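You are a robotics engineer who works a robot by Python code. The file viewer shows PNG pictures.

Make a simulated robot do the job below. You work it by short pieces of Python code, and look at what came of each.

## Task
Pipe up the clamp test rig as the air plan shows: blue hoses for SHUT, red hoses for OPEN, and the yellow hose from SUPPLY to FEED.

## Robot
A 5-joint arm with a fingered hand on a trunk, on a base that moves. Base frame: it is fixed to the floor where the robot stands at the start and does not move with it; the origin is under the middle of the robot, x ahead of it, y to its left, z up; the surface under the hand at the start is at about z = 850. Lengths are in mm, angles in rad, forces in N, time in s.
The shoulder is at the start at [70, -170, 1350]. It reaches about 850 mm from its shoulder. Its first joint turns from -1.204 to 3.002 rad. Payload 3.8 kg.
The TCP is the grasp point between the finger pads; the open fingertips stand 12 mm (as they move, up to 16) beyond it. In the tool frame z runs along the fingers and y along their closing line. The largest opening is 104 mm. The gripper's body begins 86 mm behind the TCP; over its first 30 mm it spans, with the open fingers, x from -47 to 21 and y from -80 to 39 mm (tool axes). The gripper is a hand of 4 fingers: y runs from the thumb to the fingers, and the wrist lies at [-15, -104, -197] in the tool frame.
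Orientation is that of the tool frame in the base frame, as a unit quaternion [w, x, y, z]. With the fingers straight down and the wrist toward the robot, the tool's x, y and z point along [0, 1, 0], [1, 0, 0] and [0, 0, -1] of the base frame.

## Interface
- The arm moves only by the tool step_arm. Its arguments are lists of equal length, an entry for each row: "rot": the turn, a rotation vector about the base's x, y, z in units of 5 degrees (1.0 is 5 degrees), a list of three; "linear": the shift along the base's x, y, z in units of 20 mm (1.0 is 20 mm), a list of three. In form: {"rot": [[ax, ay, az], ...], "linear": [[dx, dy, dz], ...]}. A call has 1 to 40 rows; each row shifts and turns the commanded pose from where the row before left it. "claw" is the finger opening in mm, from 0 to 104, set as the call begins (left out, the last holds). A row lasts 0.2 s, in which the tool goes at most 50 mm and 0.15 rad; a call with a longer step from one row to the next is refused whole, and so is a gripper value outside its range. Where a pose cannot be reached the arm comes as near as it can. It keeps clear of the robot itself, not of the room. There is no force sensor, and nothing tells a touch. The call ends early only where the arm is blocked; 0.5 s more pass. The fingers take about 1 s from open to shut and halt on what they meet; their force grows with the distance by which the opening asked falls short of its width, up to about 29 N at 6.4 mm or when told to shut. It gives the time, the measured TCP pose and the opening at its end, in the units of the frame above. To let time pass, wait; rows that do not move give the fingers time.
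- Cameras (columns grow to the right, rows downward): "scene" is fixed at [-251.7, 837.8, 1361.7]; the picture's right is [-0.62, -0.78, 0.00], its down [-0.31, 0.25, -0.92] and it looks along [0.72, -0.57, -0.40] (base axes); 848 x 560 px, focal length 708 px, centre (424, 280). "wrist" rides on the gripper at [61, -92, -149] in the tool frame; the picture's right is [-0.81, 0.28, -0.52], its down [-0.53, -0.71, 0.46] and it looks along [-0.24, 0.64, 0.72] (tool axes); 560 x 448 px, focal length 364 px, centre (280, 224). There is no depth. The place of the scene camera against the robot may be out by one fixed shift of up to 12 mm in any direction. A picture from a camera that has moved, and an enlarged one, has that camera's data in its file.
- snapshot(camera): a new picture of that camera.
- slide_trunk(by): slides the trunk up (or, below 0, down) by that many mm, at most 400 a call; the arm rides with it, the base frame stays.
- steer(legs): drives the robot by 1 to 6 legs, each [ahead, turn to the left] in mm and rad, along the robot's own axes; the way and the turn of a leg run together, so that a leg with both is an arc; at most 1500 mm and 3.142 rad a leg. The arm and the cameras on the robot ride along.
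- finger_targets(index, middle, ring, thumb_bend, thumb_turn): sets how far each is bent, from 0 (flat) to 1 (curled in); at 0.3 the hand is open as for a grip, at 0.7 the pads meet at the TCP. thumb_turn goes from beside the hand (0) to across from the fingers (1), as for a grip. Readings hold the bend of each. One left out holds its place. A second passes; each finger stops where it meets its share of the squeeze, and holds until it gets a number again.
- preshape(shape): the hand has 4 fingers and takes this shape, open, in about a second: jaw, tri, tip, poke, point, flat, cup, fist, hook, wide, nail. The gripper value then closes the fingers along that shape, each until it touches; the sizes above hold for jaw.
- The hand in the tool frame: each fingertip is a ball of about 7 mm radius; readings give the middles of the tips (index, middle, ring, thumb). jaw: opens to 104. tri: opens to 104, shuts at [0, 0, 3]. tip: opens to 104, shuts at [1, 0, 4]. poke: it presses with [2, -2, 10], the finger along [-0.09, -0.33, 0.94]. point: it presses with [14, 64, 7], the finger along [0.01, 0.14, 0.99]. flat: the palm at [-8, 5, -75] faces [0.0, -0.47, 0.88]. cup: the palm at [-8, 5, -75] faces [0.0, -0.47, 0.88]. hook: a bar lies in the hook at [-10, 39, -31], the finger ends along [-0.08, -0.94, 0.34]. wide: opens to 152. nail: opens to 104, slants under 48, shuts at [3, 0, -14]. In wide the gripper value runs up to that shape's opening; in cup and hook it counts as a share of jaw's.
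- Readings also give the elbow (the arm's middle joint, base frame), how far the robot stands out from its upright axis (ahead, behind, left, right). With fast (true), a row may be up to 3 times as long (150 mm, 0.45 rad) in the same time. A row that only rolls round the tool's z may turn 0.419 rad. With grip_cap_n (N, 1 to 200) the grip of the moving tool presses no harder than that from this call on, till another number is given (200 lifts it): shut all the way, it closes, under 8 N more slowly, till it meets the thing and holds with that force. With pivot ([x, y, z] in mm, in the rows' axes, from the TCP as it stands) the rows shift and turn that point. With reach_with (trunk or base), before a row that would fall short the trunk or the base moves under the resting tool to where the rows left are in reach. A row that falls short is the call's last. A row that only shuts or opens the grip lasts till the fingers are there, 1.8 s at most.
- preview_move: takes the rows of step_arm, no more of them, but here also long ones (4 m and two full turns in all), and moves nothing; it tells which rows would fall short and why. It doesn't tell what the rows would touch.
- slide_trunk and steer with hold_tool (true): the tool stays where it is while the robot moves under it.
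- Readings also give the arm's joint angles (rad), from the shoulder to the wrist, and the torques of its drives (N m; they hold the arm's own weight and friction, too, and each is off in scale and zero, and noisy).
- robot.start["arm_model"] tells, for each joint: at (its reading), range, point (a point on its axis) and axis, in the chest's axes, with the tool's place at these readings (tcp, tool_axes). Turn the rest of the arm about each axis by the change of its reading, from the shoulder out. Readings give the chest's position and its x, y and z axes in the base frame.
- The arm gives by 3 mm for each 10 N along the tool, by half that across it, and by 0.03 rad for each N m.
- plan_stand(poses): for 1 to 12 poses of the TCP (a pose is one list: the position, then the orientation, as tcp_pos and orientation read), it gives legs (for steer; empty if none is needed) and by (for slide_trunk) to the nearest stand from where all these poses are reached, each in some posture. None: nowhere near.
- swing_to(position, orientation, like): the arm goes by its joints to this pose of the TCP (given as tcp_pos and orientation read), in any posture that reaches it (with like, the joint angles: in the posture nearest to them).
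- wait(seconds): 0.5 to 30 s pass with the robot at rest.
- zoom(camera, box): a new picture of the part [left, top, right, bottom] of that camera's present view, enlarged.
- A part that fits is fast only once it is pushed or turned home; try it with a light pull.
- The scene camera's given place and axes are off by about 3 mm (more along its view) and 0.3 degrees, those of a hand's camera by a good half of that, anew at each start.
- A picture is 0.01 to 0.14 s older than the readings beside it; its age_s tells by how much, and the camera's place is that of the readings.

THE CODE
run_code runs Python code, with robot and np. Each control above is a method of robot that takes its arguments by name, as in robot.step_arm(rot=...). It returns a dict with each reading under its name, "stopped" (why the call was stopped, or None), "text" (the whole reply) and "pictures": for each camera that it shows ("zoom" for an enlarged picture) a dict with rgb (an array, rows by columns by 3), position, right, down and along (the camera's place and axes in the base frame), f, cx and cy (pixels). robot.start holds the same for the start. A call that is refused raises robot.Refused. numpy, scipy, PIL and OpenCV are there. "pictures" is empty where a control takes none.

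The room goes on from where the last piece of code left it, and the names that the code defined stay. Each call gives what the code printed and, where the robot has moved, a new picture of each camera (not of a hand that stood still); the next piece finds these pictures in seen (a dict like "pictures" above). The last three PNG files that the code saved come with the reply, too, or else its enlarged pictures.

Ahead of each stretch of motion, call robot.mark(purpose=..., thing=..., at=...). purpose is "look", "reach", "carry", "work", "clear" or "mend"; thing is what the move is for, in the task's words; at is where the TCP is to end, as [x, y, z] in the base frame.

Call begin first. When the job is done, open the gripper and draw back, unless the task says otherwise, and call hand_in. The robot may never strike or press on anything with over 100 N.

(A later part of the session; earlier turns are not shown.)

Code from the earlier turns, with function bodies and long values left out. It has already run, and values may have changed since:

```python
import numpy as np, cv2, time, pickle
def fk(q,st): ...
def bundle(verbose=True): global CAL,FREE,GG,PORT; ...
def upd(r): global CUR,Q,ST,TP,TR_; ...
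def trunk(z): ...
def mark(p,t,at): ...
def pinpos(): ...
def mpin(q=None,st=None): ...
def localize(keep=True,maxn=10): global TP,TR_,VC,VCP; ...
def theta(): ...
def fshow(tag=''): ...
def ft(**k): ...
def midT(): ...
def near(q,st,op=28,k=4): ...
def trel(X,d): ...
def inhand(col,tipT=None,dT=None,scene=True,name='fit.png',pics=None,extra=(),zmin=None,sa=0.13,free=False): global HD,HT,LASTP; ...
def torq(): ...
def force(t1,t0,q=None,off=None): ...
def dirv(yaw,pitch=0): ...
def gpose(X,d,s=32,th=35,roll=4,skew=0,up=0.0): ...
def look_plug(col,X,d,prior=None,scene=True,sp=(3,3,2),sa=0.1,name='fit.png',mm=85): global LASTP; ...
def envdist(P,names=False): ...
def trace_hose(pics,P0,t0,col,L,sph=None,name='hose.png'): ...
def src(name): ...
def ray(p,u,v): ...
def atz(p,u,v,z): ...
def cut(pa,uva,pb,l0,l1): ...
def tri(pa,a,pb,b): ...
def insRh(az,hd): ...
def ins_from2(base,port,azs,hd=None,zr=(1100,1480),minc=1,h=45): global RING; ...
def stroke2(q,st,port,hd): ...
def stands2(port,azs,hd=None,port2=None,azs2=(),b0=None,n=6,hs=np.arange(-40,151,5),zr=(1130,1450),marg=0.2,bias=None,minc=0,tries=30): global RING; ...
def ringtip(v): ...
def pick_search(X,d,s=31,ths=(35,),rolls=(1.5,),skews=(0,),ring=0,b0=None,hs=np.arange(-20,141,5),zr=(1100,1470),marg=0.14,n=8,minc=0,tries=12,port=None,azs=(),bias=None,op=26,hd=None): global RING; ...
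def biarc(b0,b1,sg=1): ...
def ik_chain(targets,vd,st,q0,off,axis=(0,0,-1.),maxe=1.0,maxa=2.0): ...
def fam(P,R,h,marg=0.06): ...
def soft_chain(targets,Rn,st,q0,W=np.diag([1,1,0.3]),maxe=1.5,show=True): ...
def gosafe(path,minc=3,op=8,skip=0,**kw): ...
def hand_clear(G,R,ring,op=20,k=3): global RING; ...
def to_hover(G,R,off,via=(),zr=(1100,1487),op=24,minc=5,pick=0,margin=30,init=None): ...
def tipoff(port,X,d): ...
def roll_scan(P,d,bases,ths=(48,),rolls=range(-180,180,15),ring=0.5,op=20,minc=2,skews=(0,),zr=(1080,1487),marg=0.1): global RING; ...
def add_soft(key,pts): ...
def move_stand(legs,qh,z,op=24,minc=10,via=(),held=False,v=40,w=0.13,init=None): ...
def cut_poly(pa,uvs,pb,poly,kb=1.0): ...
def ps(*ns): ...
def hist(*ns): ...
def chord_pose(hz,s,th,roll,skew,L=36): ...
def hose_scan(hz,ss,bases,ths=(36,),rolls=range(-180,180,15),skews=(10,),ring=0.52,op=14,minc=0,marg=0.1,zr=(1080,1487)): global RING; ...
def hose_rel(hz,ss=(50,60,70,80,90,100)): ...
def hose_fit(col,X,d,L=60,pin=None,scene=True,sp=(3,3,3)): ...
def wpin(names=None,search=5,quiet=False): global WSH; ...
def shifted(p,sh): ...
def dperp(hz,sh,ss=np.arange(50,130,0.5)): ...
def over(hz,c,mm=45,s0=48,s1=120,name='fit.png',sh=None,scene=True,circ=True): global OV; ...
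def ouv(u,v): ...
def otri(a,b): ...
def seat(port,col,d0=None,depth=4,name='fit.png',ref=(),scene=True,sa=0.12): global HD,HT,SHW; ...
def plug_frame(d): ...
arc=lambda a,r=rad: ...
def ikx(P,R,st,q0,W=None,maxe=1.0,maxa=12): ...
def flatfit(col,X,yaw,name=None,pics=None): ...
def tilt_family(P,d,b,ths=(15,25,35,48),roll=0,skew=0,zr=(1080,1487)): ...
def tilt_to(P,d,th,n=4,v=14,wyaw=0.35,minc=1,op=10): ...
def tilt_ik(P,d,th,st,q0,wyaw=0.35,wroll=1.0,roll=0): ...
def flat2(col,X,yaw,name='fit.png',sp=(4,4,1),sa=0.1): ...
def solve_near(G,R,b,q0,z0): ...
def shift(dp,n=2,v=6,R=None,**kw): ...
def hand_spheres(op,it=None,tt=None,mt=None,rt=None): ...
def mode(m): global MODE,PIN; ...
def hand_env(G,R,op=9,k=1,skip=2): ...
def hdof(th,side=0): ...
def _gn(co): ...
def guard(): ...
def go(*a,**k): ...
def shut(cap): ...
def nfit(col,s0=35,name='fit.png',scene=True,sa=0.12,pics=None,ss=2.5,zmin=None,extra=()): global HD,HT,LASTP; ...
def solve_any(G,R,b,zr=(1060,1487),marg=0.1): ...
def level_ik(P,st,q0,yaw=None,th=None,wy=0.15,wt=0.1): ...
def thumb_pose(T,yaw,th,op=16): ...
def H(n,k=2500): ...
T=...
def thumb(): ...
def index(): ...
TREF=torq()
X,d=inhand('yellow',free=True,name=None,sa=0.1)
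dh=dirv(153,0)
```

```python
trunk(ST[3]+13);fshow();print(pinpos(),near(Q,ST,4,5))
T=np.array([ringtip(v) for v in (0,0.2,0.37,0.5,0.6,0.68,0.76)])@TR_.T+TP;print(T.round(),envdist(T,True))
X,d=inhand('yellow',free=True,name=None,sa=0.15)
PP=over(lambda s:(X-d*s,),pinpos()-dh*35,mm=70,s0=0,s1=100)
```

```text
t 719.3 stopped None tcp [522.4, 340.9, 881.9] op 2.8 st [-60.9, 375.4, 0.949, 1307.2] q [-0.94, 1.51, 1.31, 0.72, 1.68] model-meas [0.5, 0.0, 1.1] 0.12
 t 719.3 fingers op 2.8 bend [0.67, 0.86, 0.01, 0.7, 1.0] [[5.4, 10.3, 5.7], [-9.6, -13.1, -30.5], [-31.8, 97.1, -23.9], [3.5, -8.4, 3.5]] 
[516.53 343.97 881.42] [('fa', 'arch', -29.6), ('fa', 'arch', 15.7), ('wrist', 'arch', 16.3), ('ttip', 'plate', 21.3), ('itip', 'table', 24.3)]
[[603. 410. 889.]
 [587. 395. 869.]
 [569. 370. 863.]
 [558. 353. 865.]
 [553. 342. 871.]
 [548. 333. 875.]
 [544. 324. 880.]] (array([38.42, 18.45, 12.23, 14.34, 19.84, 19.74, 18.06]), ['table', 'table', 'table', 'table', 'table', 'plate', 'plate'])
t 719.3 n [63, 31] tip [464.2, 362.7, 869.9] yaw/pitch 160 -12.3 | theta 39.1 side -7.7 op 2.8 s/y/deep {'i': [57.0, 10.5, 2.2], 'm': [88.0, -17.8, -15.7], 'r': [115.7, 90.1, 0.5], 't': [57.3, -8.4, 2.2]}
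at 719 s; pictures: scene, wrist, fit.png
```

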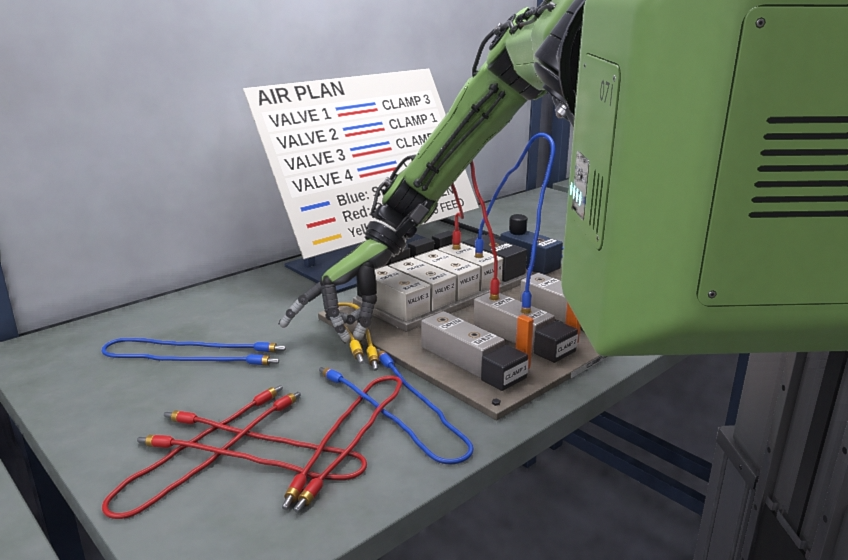

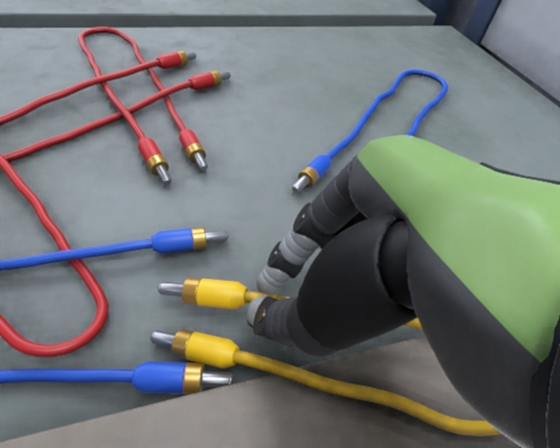

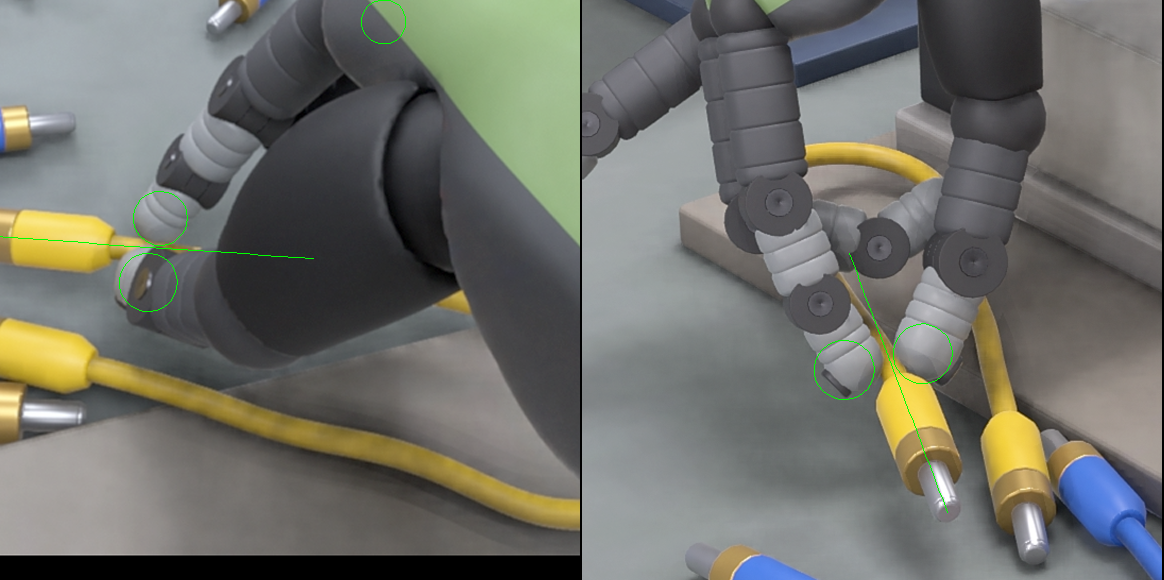

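```python
for v in (0.678,0.670,0.664):
    ft(index=v);upd(robot.wait(seconds=0.5));fshow()
    X,d=inhand('yellow',free=True,name=None,sa=0.15)
    if theta()>46 or CUR['opening']>4.4: break
PP=over(lambda s:(X-d*s,),pinpos()-dh*15,mm=60,s0=0,s1=100)
```

```text
{'index': 0.678} t 720.2 fingers op 3.7 bend [0.66, 0.86, 0.01, 0.7, 1.0] [[6.8, 11.3, 3.3], [-8.8, -13.8, -30.2], [-31.8, 97.1, -23.9], [4.9, -7.3, 2.8]] 
 t 720.7 fingers op 3.7 bend [0.66, 0.86, 0.01, 0.7, 1.0] [[6.8, 11.3, 3.3], [-8.8, -13.8, -30.2], [-31.8, 97.1, -23.9], [4.9, -7.3, 2.8]] 
t 720.7 n [60, 36] tip [465.3, 364.4, 865.7] yaw/pitch 160 -17.0 | theta 43.8 side -6.9 op 3.7 s/y/deep {'i': [58.0, 10.2, 0.5], 'm': [89.2, -18.2, -14.4], 'r': [114.7, 89.3, 11.6], 't': [57.5, -8.5, 0.5]}
{'index': 0.67} t 721.6 fingers op 3.7 bend [0.66, 0.86, 0.01, 0.7, 1.0] [[6.8, 11.3, 3.3], [-8.8, -13.8, -30.2], [-31.8, 97.1, -23.9], [4.9, -7.3, 2.8]] 
 t 722.1 fingers op 3.7 bend [0.66, 0.86, 0.01, 0.7, 1.0] [[6.8, 11.3, 3.3], [-8.8, -13.8, -30.2], [-31.8, 97.1, -23.9], [4.9, -7.3, 2.8]] 
t 722.1 n [56, 40] tip [465.2, 364.3, 865.4] yaw/pitch 160 -17.0 | theta 43.8 side -6.9 op 3.7 s/y/deep {'i': [58.1, 10.2, 0.3], 'm': [89.3, -18.2, -14.6], 'r': [114.9, 89.2, 11.4], 't': [57.6, -8.5, 0.3]}
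{'index': 0.664} t 723.0 fingers op 4.7 bend [0.66, 0.86, 0.01, 0.71, 0.99] [[6.1, 11.6, 4.3], [-8.8, -13.8, -30.2], [-31.8, 97.1, -23.9], [4.9, -7.3, 2.8]] 
 t 723.5 fingers op 4.7 bend [0.66, 0.86, 0.01, 0.71, 0.99] [[6.1, 11.6, 4.3], [-8.8, -13.8, -30.2], [-31.8, 97.1, -23.9], [4.9, -7.3, 2.8]] 
t 723.5 n [17, 30] tip [467.8, 365.8, 859.9] yaw/pitch 165 -15.0 | theta 42.0 side -12.6 op 4.7 s/y/deep {'i': [58.2, 2.3, -6.6], 'm': [86.0, -30.2, -21.7], 'r': [122.7, 75.5, -3.4], 't': [55.9, -16.6, -6.6]}
at 724 s; pictures: scene, wrist, fit.png
```

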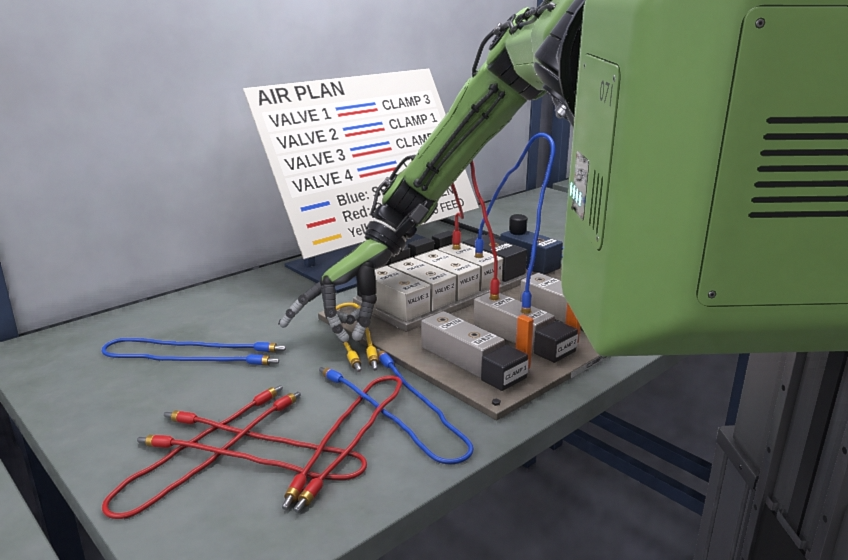

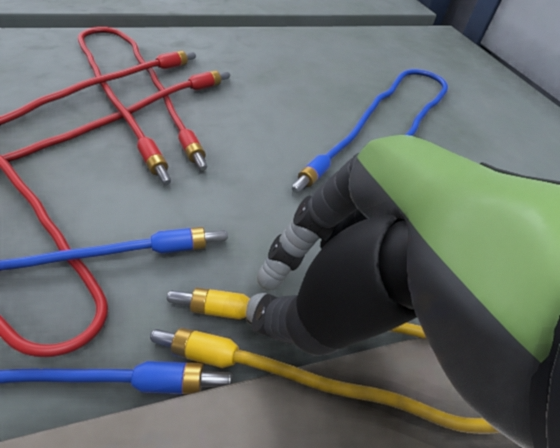

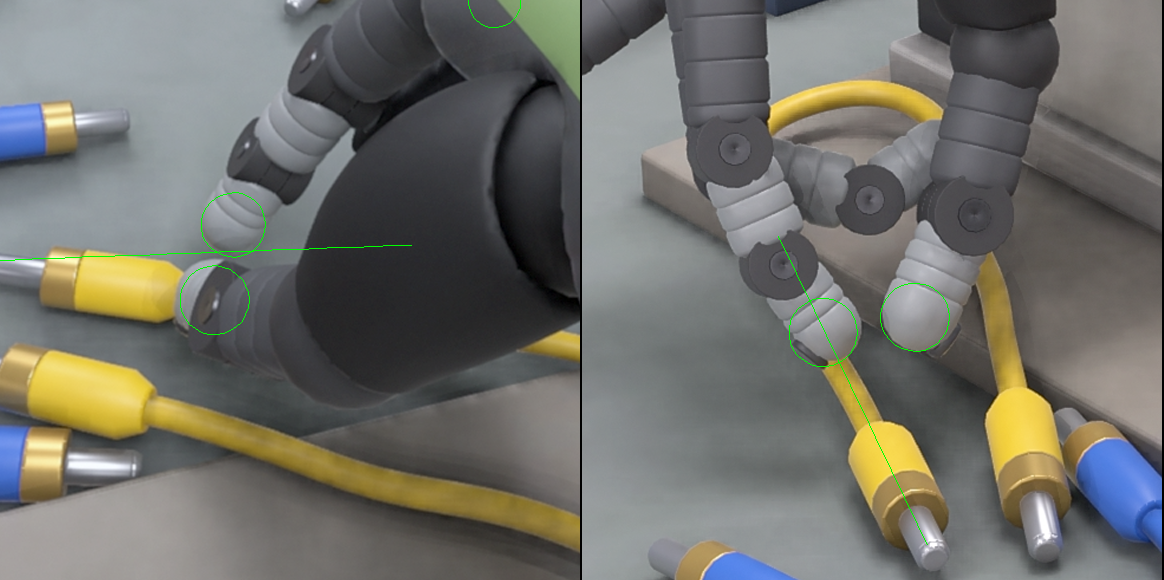

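```python
mark('mend','yellow hose, outer leg',[519,348,859])
ft(index=0.635,thumb_bend=0.65,thumb_turn=0.965);upd(robot.wait(seconds=0.5));fshow()
X,d=look_plug('yellow',np.array([466,366,857.]),dirv(162,-2),name=None,sp=(3,3,1),sa=0.07)
X,d=look_plug('yellow',X,d,name=None,sp=(2,2,1),sa=0.05)
PP=over(lambda s:(X-d*s,),X-d*55,mm=45,s0=0,s1=100)
G,R=gpose(X,d,58,31,0,9);print(G,[(q.round(2).tolist(),round(z),near(q,np.r_[ST[:3],z],16,7)) for q,z in solve_any(G,R,ST)])
```

```text
{'index': 0.635, 'thumb_bend': 0.65, 'thumb_turn': 0.965} t 724.4 fingers op 16.0 bend [0.63, 0.86, 0.01, 0.66, 0.99] [[6.0, 16.1, 4.3], [-8.8, -13.8, -30.2], [-31.8, 97.1, -23.9], [5.0, -15.0, 2.7]] 
 t 724.9 fingers op 16.0 bend [0.63, 0.86, 0.01, 0.66, 0.99] [[6.0, 16.1, 4.3], [-8.8, -13.8, -30.2], [-31.8, 97.1, -23.9], [5.0, -15.0, 2.7]] 
fit n [49, 43] err 0.13 tip [466.5, 365.4, 857.4] yaw 161.0 pitch -4.0
  theta 30.7 side -8.6 {'i': [57.6, 12.0, 19.9], 'm': [83.1, -22.1, 42.0], 'r': [116.0, 85.1, 24.8], 't': [54.6, -19.0, 20.7]} op 16.0
fit n [52, 39] err 0.14 tip [466.5, 365.4, 857.3] yaw 161.0 pitch -4.0
  theta 30.7 side -8.6 {'i': [57.6, 11.9, 19.9], 'm': [83.1, -22.2, 42.0], 'r': [116.1, 85.0, 24.8], 't': [54.6, -19.1, 20.8]} op 16.0
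[521.17 346.6  861.37] [([-0.93, 1.51, 1.3, 0.73, 1.69], 1281, [('fa', 'arch', -18.9), ('fa', 'arch', -3.9), ('ttip', 'table', 2.8), ('itip', 'table', 3.3), ('tip_', 'plate', 7.1), ('rtip', 'table', 9.5), ('mtip', 'plate', 13.1)])]
at 725 s; pictures: scene, wrist, fit.png
```

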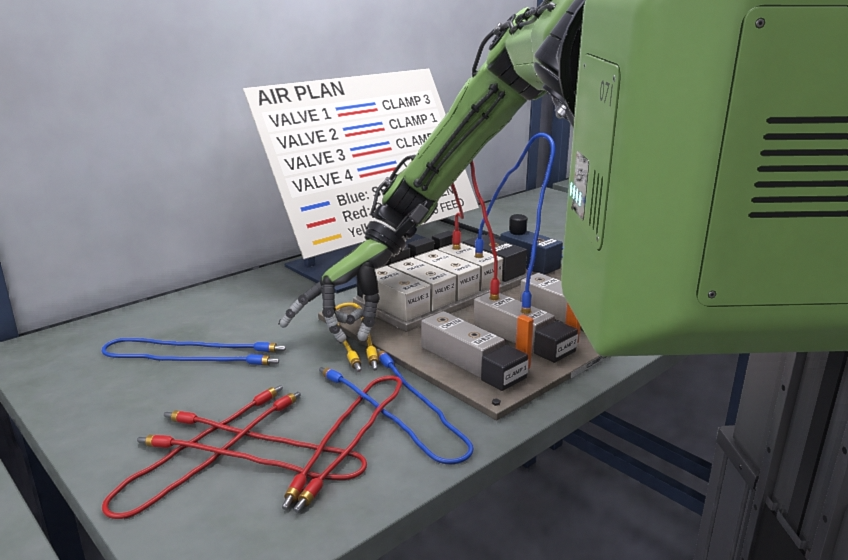

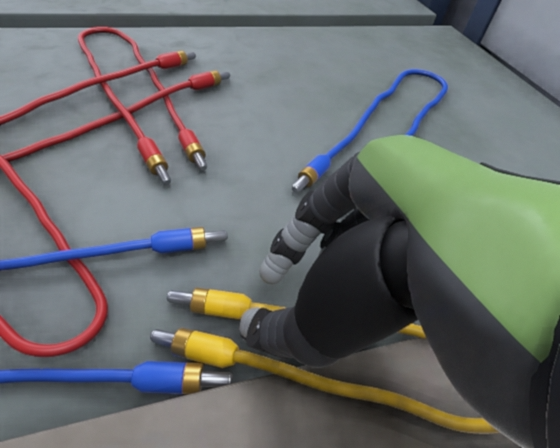

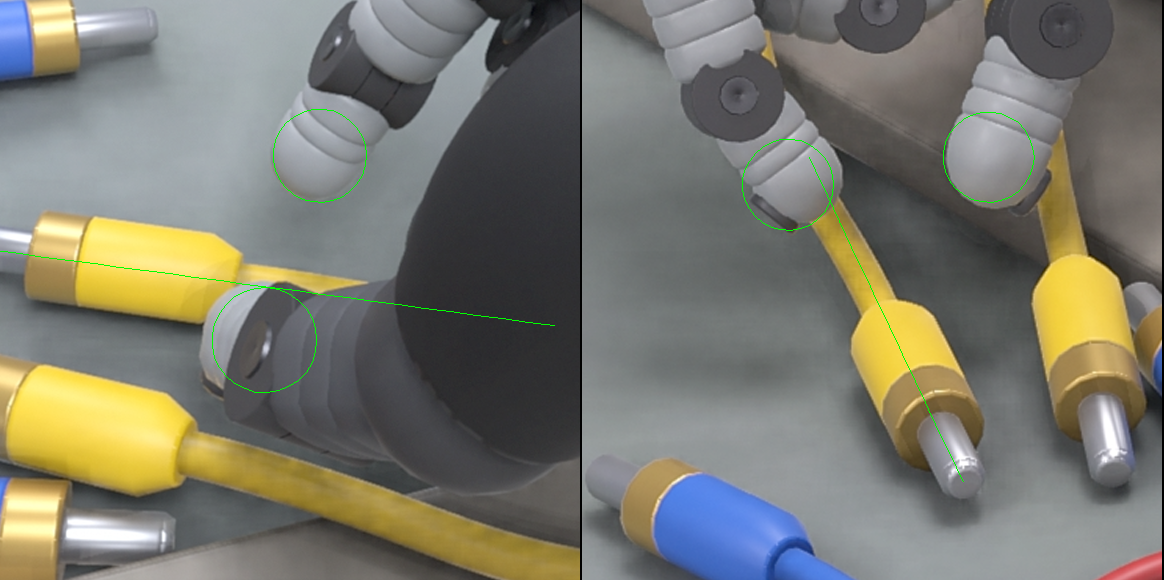

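```python
dh=dirv(161,0);TREF=torq()
shift(-dh*2.5+np.cross(dh,[0,0,1])*3.2+[0,0,-4],v=7)
trunk(ST[3]-((thumb()[2]+index()[2])/2-859.8));print(force(torq(),TREF)[0],thumb(),index());trel(X,d)
ft(index=0.70,thumb_bend=0.71,thumb_turn=0.965);upd(robot.wait(seconds=0.5));fshow()
HT=TR_.T@(X-TP);HD=TR_.T@d
if CUR['opening']>2:
    mark('carry','yellow hose to FEED',PORT['FEED']+[0,0,60])
    trunk(ST[3]+25);fshow()
X,d=inhand('yellow',free=True,name=None,sa=0.15)
PP=over(lambda s:(X-d*s,),pinpos()-dh*15,mm=60,s0=0,s1=100)
```

```text
t 726.6 stopped None tcp [526.3, 343.9, 860.7] op 16.0 st [-60.6, 375.5, 0.949, 1288.6] q [-0.94, 1.51, 1.32, 0.68, 1.68] model-meas [0.7, -0.2, 1.0] 0.08
[0.2 0.7 1.9] [514.17 333.41 860.33] [527.58 361.52 859.45]
  theta 29.3 side -9.4 {'i': [59.1, 16.2, -1.9], 'm': [83.6, -18.2, 20.9], 'r': [118.5, 88.4, 4.2], 't': [55.6, -14.7, -1.0]} op 16.0
{'index': 0.7, 'thumb_bend': 0.71, 'thumb_turn': 0.965} t 727.9 fingers op 2.7 bend [0.64, 0.86, 0.01, 0.75, 0.99] [[6.6, 12.0, 5.8], [-8.8, -13.8, -30.2], [-31.8, 97.1, -23.9], [5.8, -5.5, 3.2]] 
 t 728.4 fingers op 2.5 bend [0.64, 0.86, 0.01, 0.76, 1.0] [[6.6, 12.0, 5.8], [-8.8, -13.8, -30.2], [-31.8, 97.1, -23.9], [4.5, -5.5, 2.6]] 
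t 729.5 stopped None tcp [525.2, 342.7, 885.6] op 2.7 st [-61.2, 374.8, 0.949, 1312.8] q [-0.94, 1.51, 1.32, 0.68, 1.67] model-meas [-0.3, 0.0, -0.5] 0.18
 t 729.5 fingers op 2.7 bend [0.63, 0.86, 0.01, 0.76, 1.0] [[6.1, 12.8, 6.4], [-8.8, -13.8, -30.2], [-31.8, 97.1, -23.9], [5.4, -3.8, 3.0]] 
t 729.5 n [29, 14] tip [467.0, 363.2, 886.7] yaw/pitch 170 7.9 | theta 16.8 side -18.3 op 2.7 s/y/deep {'i': [57.1, 4.3, -4.2], 'm': [72.4, -33.9, -28.3], 'r': [126.3, 65.7, -34.1], 't': [53.5, -12.3, -4.2]}
at 730 s; pictures: scene, wrist, fit.png
```

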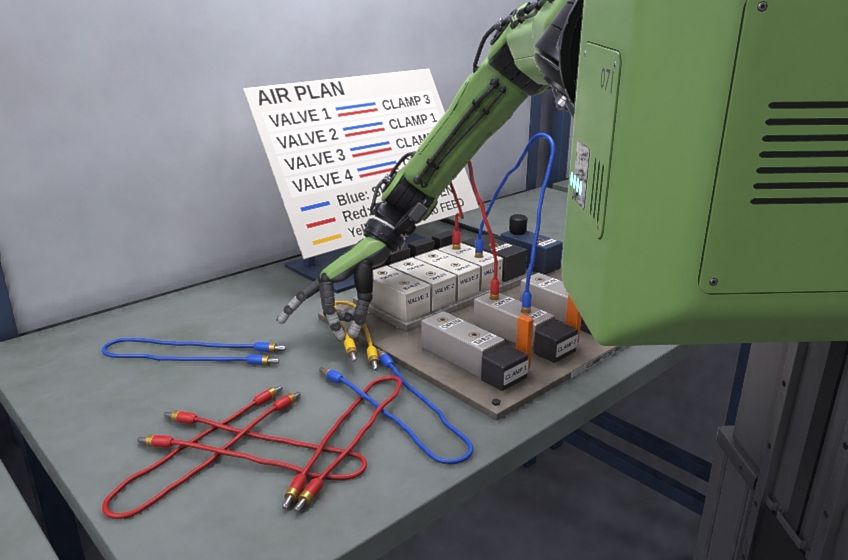

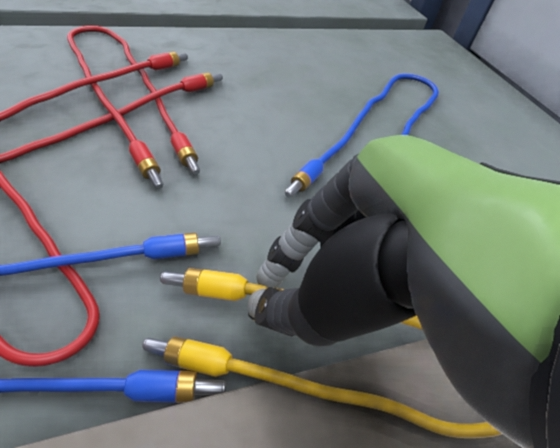

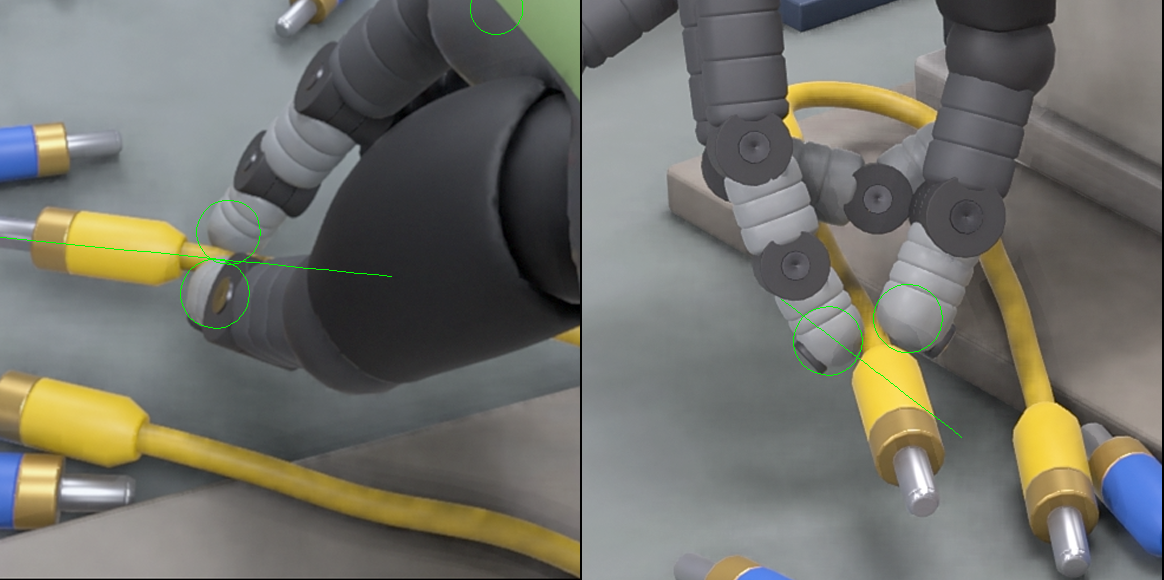

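```python
d=dirv(159,-18);X=TP+TR_@midT()+d*56
X,d=inhand('yellow',TR_.T@(X-TP),TR_.T@d,free=True,name=None,sa=0.12)
PP=over(lambda s:(X-d*s,),pinpos()-dh*15,mm=45,s0=0,s1=100)
```

```text
t 729.5 n [49, 38] tip [471.6, 370.5, 875.3] yaw/pitch 157 -11.5 | theta 36.7 side -5.2 op 2.7 s/y/deep {'i': [53.6, 9.6, 2.1], 'm': [84.8, -22.5, -14.1], 'r': [109.6, 88.2, -10.3], 't': [54.7, -7.3, 2.1]}
at 730 s; pictures: fit.png
```

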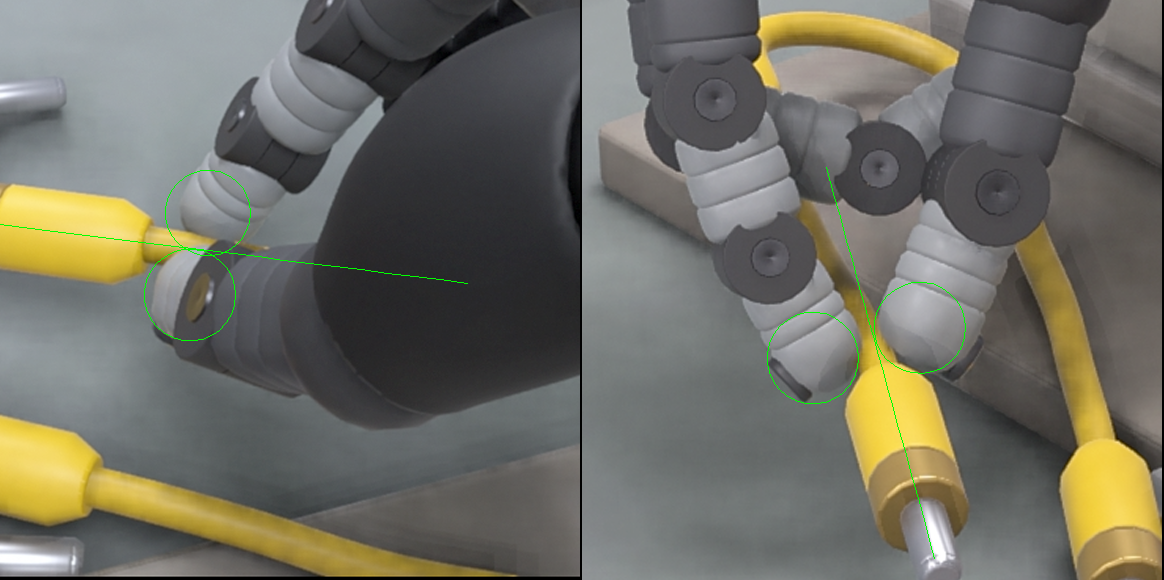

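```python
P0_=mpin()
for dp in ([0,0,0],[-5,15,0],[0,30,0]):
  for yaw,th in ((153,40),(140,42),(130,45),(140,50)):
    q,e,inf=tilt_ik(P0_+dp,dirv(yaw,0),th,ST,Q);t,R_,_,_=fk(q,ST)
    T=np.array([ringtip(v) for v in (0,0.2,0.37,0.5,0.6,0.68,0.76)])@R_.T+t
    print(dp,yaw,th,q.round(2),round(e,1),inf,near(q,ST,4,4),envdist(T,True)[0].round())
```

```text
[0, 0, 0] 153 40 [-0.85  1.35  1.27  0.72  1.88] 0.0 {'th': 38, 'side': -17, 'roll': 0} [('fa', 'arch', -45.7), ('palm2', 'V1', 7.6), ('wrist', 'arch', 11.7), ('fa', 'arch', 13.1)] [33. 15.  9. 12. 17. 14. 14.]
[0, 0, 0] 140 42 [-0.82  1.31  1.25  0.74  1.93] 0.0 {'th': 41, 'side': -7, 'roll': 0} [('fa', 'arch', -42.7), ('palm2', 'V1', 1.7), ('palm1', 'V1', 9.6), ('fa', 'arch', 12.5)] [30. 13.  7. 10. 15. 12. 12.]
[0, 0, 0] 130 45 [-0.79  1.27  1.22  0.76  1.98] 0.0 {'th': 45, 'side': -1, 'roll': 0} [('fa', 'arch', -37.9), ('palm2', 'V1', -4.9), ('palm1', 'V1', 2.8), ('flange', 'V1', 8.0)] [27. 10.  5.  8. 13. 10. 10.]
[0, 0, 0] 140 50 [-0.75  1.22  1.19  0.8   2.01] 0.0 {'th': 49, 'side': -14, 'roll': 0} [('fa', 'arch', -32.9), ('palm2', 'V1', -11.9), ('palm1', 'V1', -2.2), ('flange', 'V1', -0.3)] [24.  8.  4.  6. 11. 10.  8.]
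[-5, 15, 0] 153 40 [-0.84  1.36  1.32  0.66  1.89] 0.0 {'th': 38, 'side': -17, 'roll': 0} [('fa', 'arch', -39.1), ('fa', 'arch', 13.3), ('palm2', 'V1', 13.5), ('flange', 'V1', 21.2)] [33. 15.  9. 12. 17. 21. 23.]
[-5, 15, 0] 140 42 [-0.82  1.32  1.3   0.68  1.94] 0.0 {'th': 41, 'side': -7, 'roll': 0} [('fa', 'arch', -42.6), ('palm2', 'V1', 6.1), ('fa', 'arch', 12.2), ('flange', 'V1', 15.1)] [30. 13.  7. 10. 15. 19. 21.]
[-5, 15, 0] 130 45 [-0.79  1.27  1.28  0.71  1.98] 0.0 {'th': 45, 'side': -1, 'roll': 0} [('fa', 'arch', -43.1), ('palm2', 'V1', -2.1), ('flange', 'V1', 8.0), ('fa', 'arch', 10.7)] [27. 10.  5.  8. 13. 17. 20.]
[-5, 15, 0] 140 50 [-0.75  1.22  1.24  0.75  2.01] 0.0 {'th': 49, 'side': -14, 'roll': 0} [('fa', 'arch', -40.3), ('palm2', 'V1', -10.6), ('flange', 'V1', -0.4), ('fa', 'arch', 8.4)] [24.  8.  4.  6. 11. 15. 19.]
[0, 30, 0] 153 40 [-0.82  1.35  1.36  0.58  1.92] 0.0 {'th': 37, 'side': -20, 'roll': 1} [('fa', 'arch', -28.5), ('fa', 'arch', 13.7), ('flange', 'V1', 21.5), ('palm2', 'V1', 22.4)] [34. 15. 10. 12. 17. 21. 25.]
[0, 30, 0] 140 42 [-0.8   1.31  1.34  0.61  1.96] 0.0 {'th': 41, 'side': -10, 'roll': 0} [('fa', 'arch', -32.5), ('fa', 'arch', 11.9), ('flange', 'V1', 15.3), ('palm2', 'V1', 15.3)] [30. 13.  8. 10. 15. 19. 24.]
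[0, 30, 0] 130 45 [-0.77  1.27  1.32  0.63  2.  ] 0.0 {'th': 45, 'side': -3, 'roll': 0} [('fa', 'arch', -35.6), ('palm2', 'V1', 7.7), ('flange', 'V1', 8.2), ('fa', 'arch', 9.7)] [27. 10.  6.  8. 13. 17. 21.]
[0, 30, 0] 140 50 [-0.73  1.21  1.28  0.67  2.03] 0.0 {'th': 48, 'side': -16, 'roll': 1} [('fa', 'arch', -36.6), ('flange', 'V1', -0.4), ('palm2', 'V1', 0.2), ('fa', 'arch', 6.6)] [25.  9.  4.  6. 11. 15. 19.]
at 730 s; pictures: none, as the robot has not moved
```

```python
tilt_to(pinpos()+[-3,12,0],dirv(144,0),41,n=3,v=10,minc=-50,op=4)
ft(index=0.68,ring=0.57);upd(robot.wait(seconds=0.5));fshow();RING=np.array(CUR['fingertips'][2])
def ringp(): return TP+TR_@np.array(CUR['fingertips'][2])
print(pinpos(),ringp())
d=dirv(152,-5);X=TP+TR_@midT()+d*55
X,d=inhand('yellow',TR_.T@(X-TP),TR_.T@d,free=True,name=None,sa=0.15)
PP=over(lambda s:(X-d*s,),pinpos()-dh*20,mm=55,s0=0,s1=100)
```

```text
{'th': 40, 'side': -10, 'roll': 0} [-0.83  1.33  1.3   0.69  1.92]
path: min clear (-42.2, 'fa', 'arch') at 0.96 self 250 z 883.0 885.0 len 12.0
t 731.2 stopped None tcp [522.4, 352.2, 884.0] op 2.7 st [-60.0, 375.8, 0.949, 1311.9] q [-0.83, 1.34, 1.3, 0.69, 1.92] model-meas [0.8, 2.1, -0.0] 0.12
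   joints allow a turn about the tool's z of : [0.0, 0.0]
   rows 6 end err [1.5, -0.9, 0.1] [-0.14, 0.13, 0.1]
{'index': 0.68, 'ring': 0.57} t 732.5 fingers op 3.0 bend [0.63, 0.86, 0.39, 0.74, 1.0] [[7.2, 14.8, 5.0], [-8.8, -13.8, -30.2], [-29.4, 46.9, 2.2], [5.0, -3.3, 1.9]] 
 t 733.0 fingers op 2.8 bend [0.62, 0.86, 0.54, 0.71, 1.0] [[7.2, 14.8, 5.0], [-8.8, -13.8, -30.2], [-27.1, 28.4, 0.8], [5.5, -1.8, 2.3]] 
[517.65 356.92 885.22] [556.8  357.27 866.35]
t 733.0 n [55, 56] tip [475.4, 396.2, 886.5] yaw/pitch 143 1.5 | theta 38.2 side -9.2 op 2.8 s/y/deep {'i': [57.6, 8.9, -0.5], 'm': [87.0, -25.9, -16.2], 'r': [89.0, 18.7, 16.8], 't': [57.9, -8.0, -0.5]}
at 733 s; pictures: scene, wrist, fit.png
```

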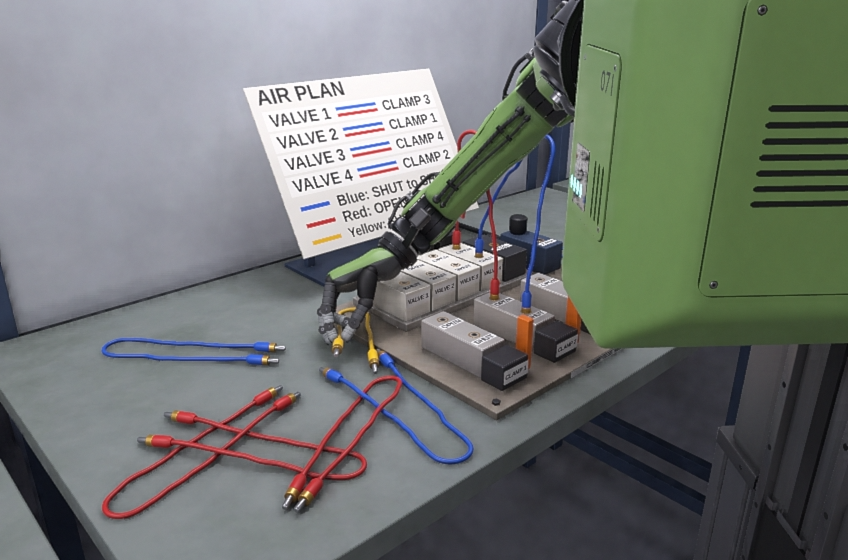

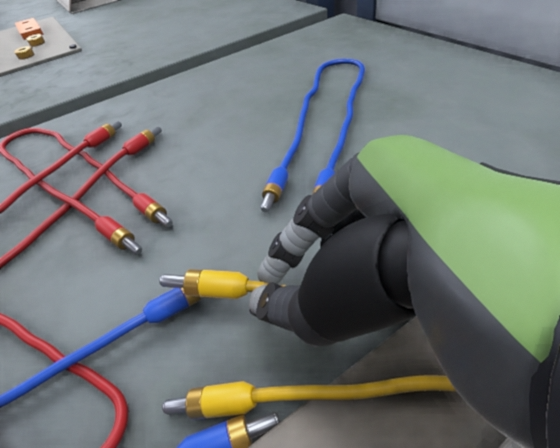

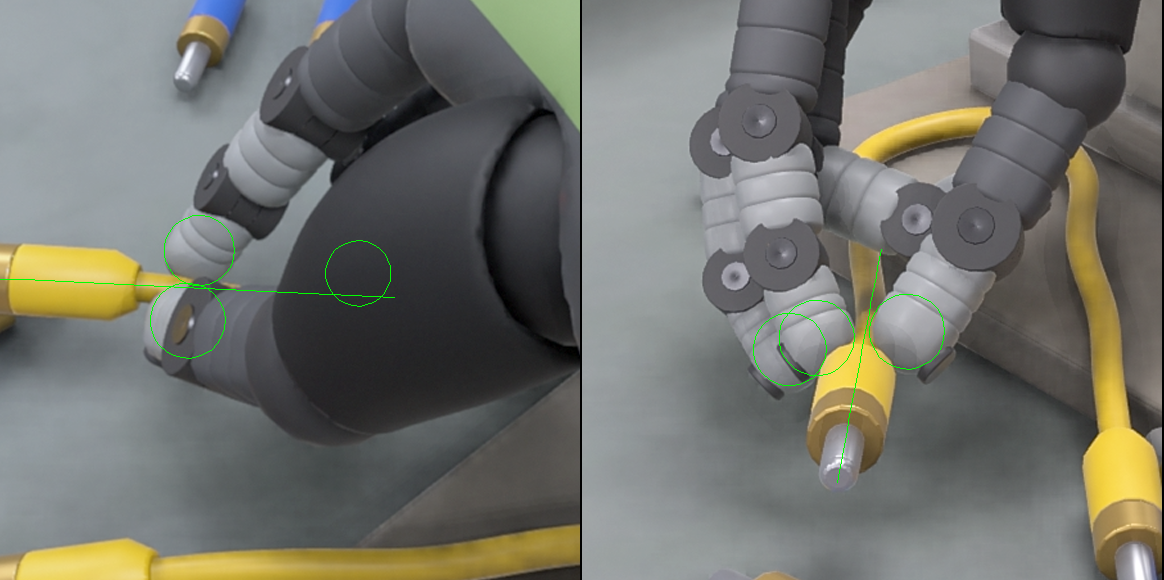

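```python
trunk(ST[3]-6);print(ringp(),pinpos())
ft(ring=0.68);upd(robot.wait(seconds=0.5));fshow();print(ringp())
PP=over(None,pinpos()-dh*20,mm=45)
```

```text
t 733.8 stopped None tcp [521.5, 353.7, 878.3] op 2.8 st [-60.8, 375.4, 0.949, 1309.4] q [-0.83, 1.33, 1.3, 0.68, 1.92] model-meas [0.4, 0.2, 1.5] 0.13
[554.7  357.04 861.4 ] [516.98 358.46 879.3 ]
{'ring': 0.68} t 734.7 fingers op 2.8 bend [0.62, 0.86, 0.67, 0.7, 1.0] [[7.2, 14.8, 5.0], [-8.8, -13.8, -30.2], [-26.6, 11.2, 0.1], [5.5, -1.8, 2.3]] 
 t 735.2 fingers op 2.8 bend [0.62, 0.86, 0.67, 0.7, 1.0] [[7.2, 14.8, 5.0], [-8.8, -13.8, -30.2], [-26.6, 11.2, 0.1], [5.5, -1.8, 2.3]] 
[543.68 346.51 861.28]
at 735 s; pictures: scene, wrist, fit.png
```

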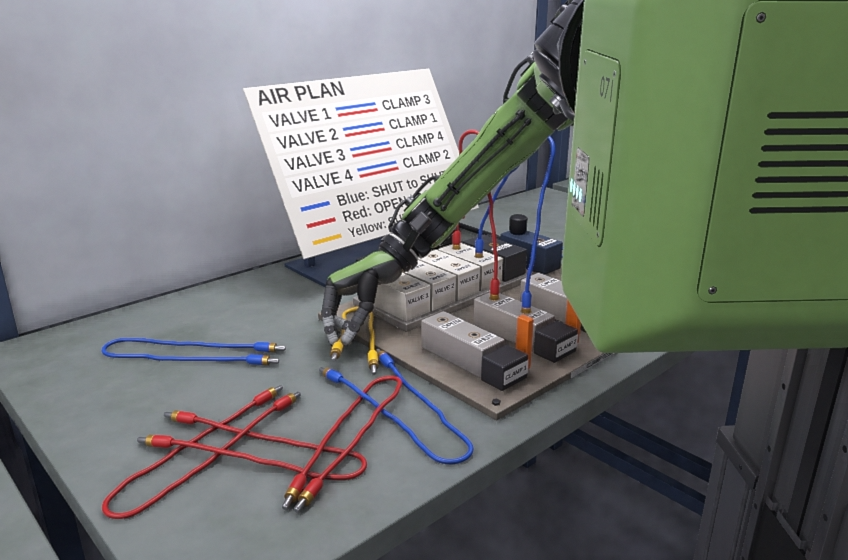

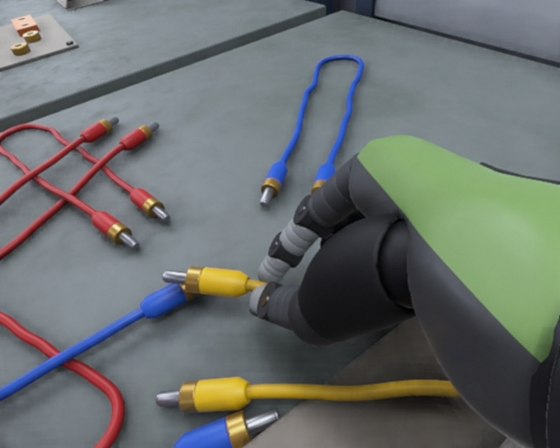

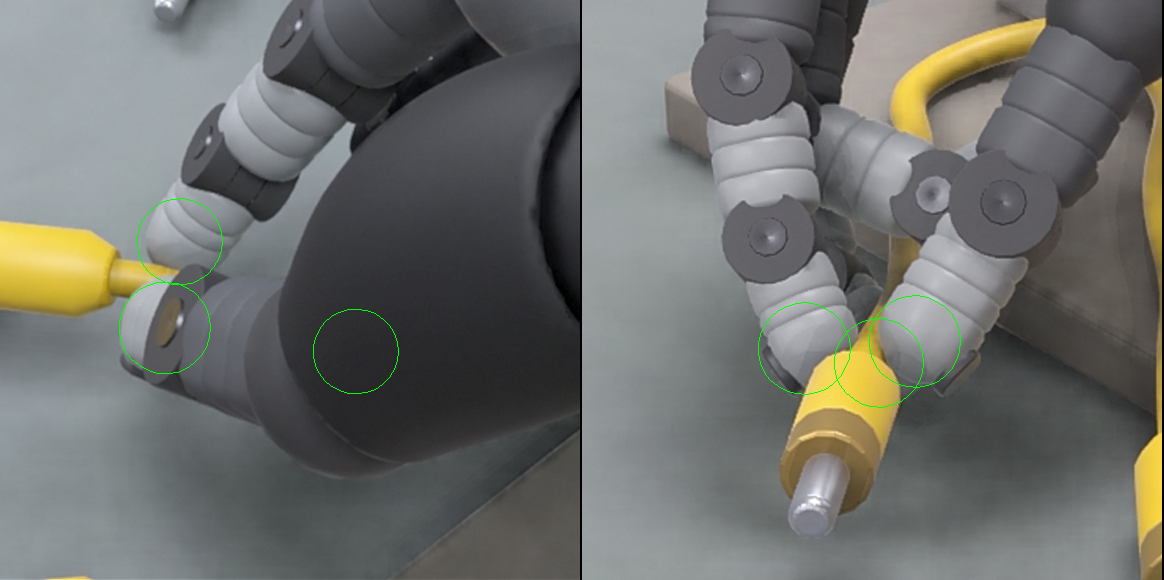

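```python
ft(ring=0.79);upd(robot.wait(seconds=0.5));fshow();print(ringp())
d=dirv(137,0);X=TP+TR_@midT()+d*56
X,d=inhand('yellow',TR_.T@(X-TP),TR_.T@d,free=True,name=None,sa=0.15)
PP=over(lambda s:(X-d*s,),pinpos()-dh*20,mm=45,s0=0,s1=100)
```

```text
{'ring': 0.79} t 736.4 fingers op 3.2 bend [0.62, 0.86, 0.77, 0.7, 1.0] [[6.0, 15.1, 5.6], [-9.6, -14.0, -31.2], [-24.9, -7.8, -12.9], [5.3, -3.1, 1.5]] 
 t 737.1 fingers op 3.2 bend [0.62, 0.86, 0.77, 0.7, 1.0] [[6.0, 15.1, 5.6], [-9.6, -14.0, -31.2], [-24.3, -6.7, -13.9], [5.3, -3.1, 1.5]] 
[535.61 329.01 873.63]
t 737.1 n [19, 20] tip [482.5, 397.1, 883.6] yaw/pitch 140 -0.7 | theta 39.9 side -6.0 op 3.2 s/y/deep {'i': [51.2, 8.7, 5.1], 'm': [83.5, -26.3, -8.2], 'r': [84.5, -15.8, 13.3], 't': [52.4, -9.9, 5.1]}
at 737 s; pictures: scene, wrist, fit.png
```

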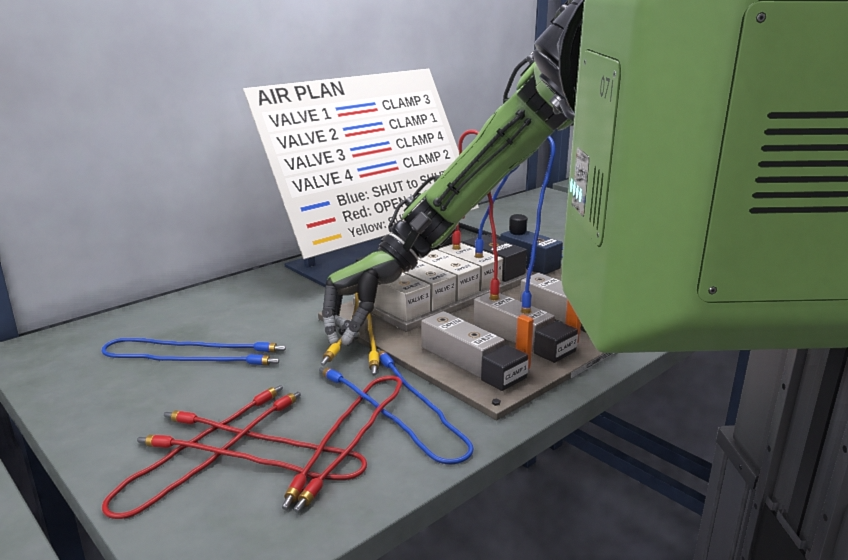

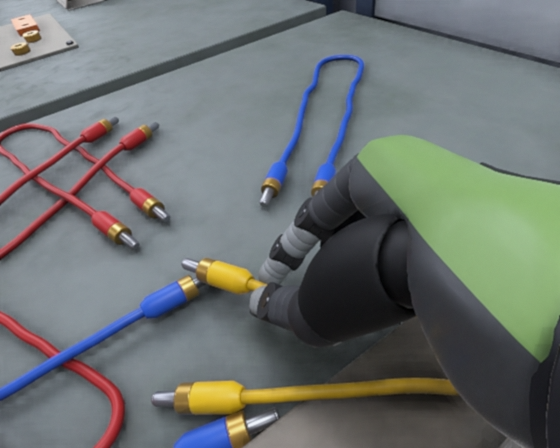

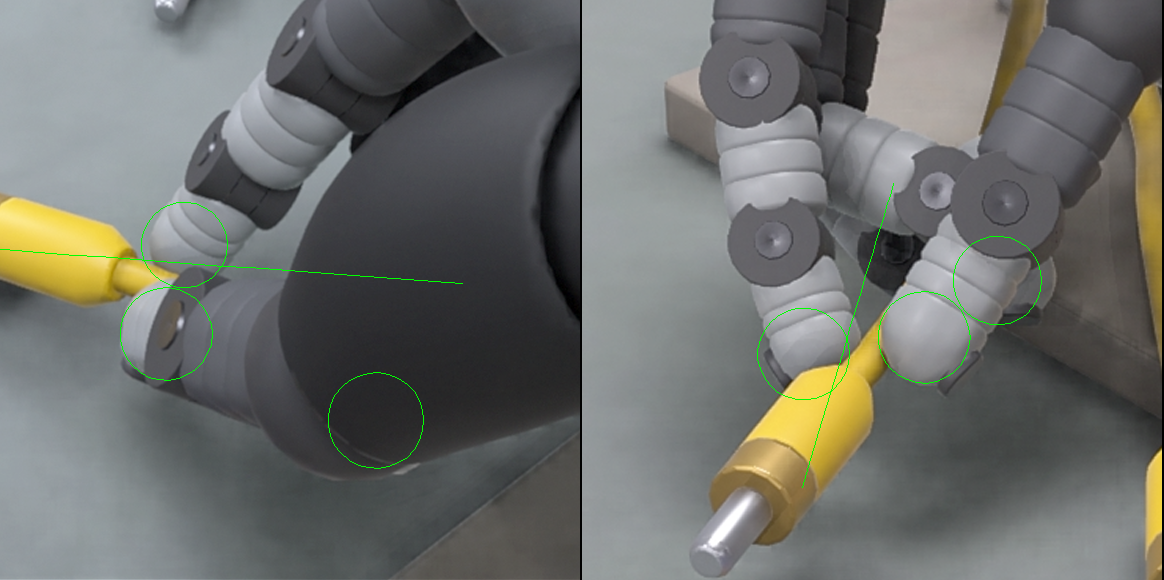

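```python
d=dirv(127,-10);X=TP+TR_@midT()+d*58+[0,0,-3]
X,d=inhand('yellow',TR_.T@(X-TP),TR_.T@d,free=True,name=None,sa=0.15)
X,d=inhand('yellow',free=True,name=None,sa=0.1)
PP=over(lambda s:(X-d*s,),pinpos()-dh*30+[0,0,10],mm=80,s0=0,s1=100)
```

```text
t 737.1 n [34, 33] tip [489.6, 409.5, 872.1] yaw/pitch 125 -6.6 | theta 46.0 side 8.5 op 3.2 s/y/deep {'i': [54.0, 7.7, -0.4], 'm': [95.2, -17.3, -11.5], 'r': [91.9, -7.4, 10.0], 't': [60.1, -9.9, -0.4]}
t 737.1 n [29, 35] tip [489.4, 409.5, 872.2] yaw/pitch 125 -6.2 | theta 45.6 side 8.2 op 3.2 s/y/deep {'i': [54.1, 7.6, -0.6], 'm': [95.1, -17.6, -11.9], 'r': [92.0, -7.7, 9.5], 't': [60.1, -10.1, -0.6]}
at 737 s; pictures: fit.png
```

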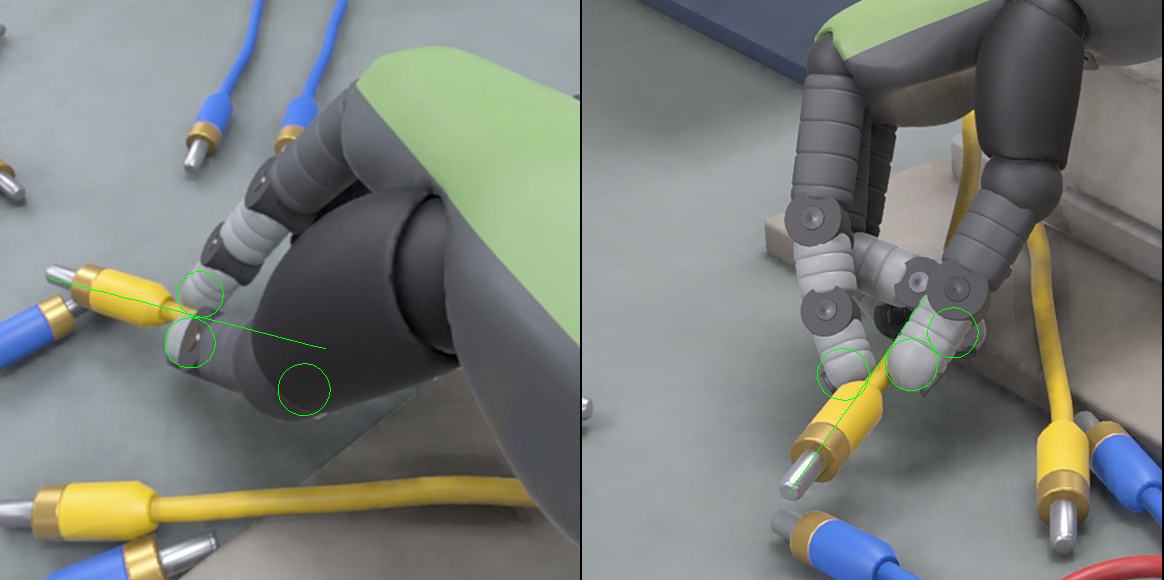

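```python
ft(index=0.70,thumb_bend=0.71,thumb_turn=0.965);upd(robot.wait(seconds=1.0));fshow();RING=np.array(CUR['fingertips'][2])
X,d=inhand('yellow',free=True,name=None,sa=0.1)
PP=over(lambda s:(X-d*s,),pinpos(),mm=36,s0=0,s1=100)
```

```text
{'index': 0.7, 'thumb_bend': 0.71, 'thumb_turn': 0.965} t 738.0 fingers op 3.0 bend [0.67, 0.87, 0.78, 0.69, 1.0] [[5.9, 9.9, 5.0], [-9.1, -14.6, -32.4], [-24.3, -7.2, -15.4], [3.6, -7.9, 3.5]] 
 t 739.0 fingers op 3.0 bend [0.67, 0.87, 0.78, 0.69, 1.0] [[5.9, 9.9, 5.0], [-9.1, -14.6, -32.4], [-24.3, -7.2, -15.4], [3.6, -7.9, 3.5]] 
t 739.0 n [16, 42] tip [481.5, 404.3, 872.4] yaw/pitch 134 4.2 | theta 35.1 side -0.6 op 3.0 s/y/deep {'i': [56.0, 3.3, -9.9], 'm': [89.5, -21.5, -32.0], 'r': [92.2, -14.2, -9.3], 't': [58.5, -14.5, -9.9]}
at 739 s; pictures: scene, wrist, fit.png
```

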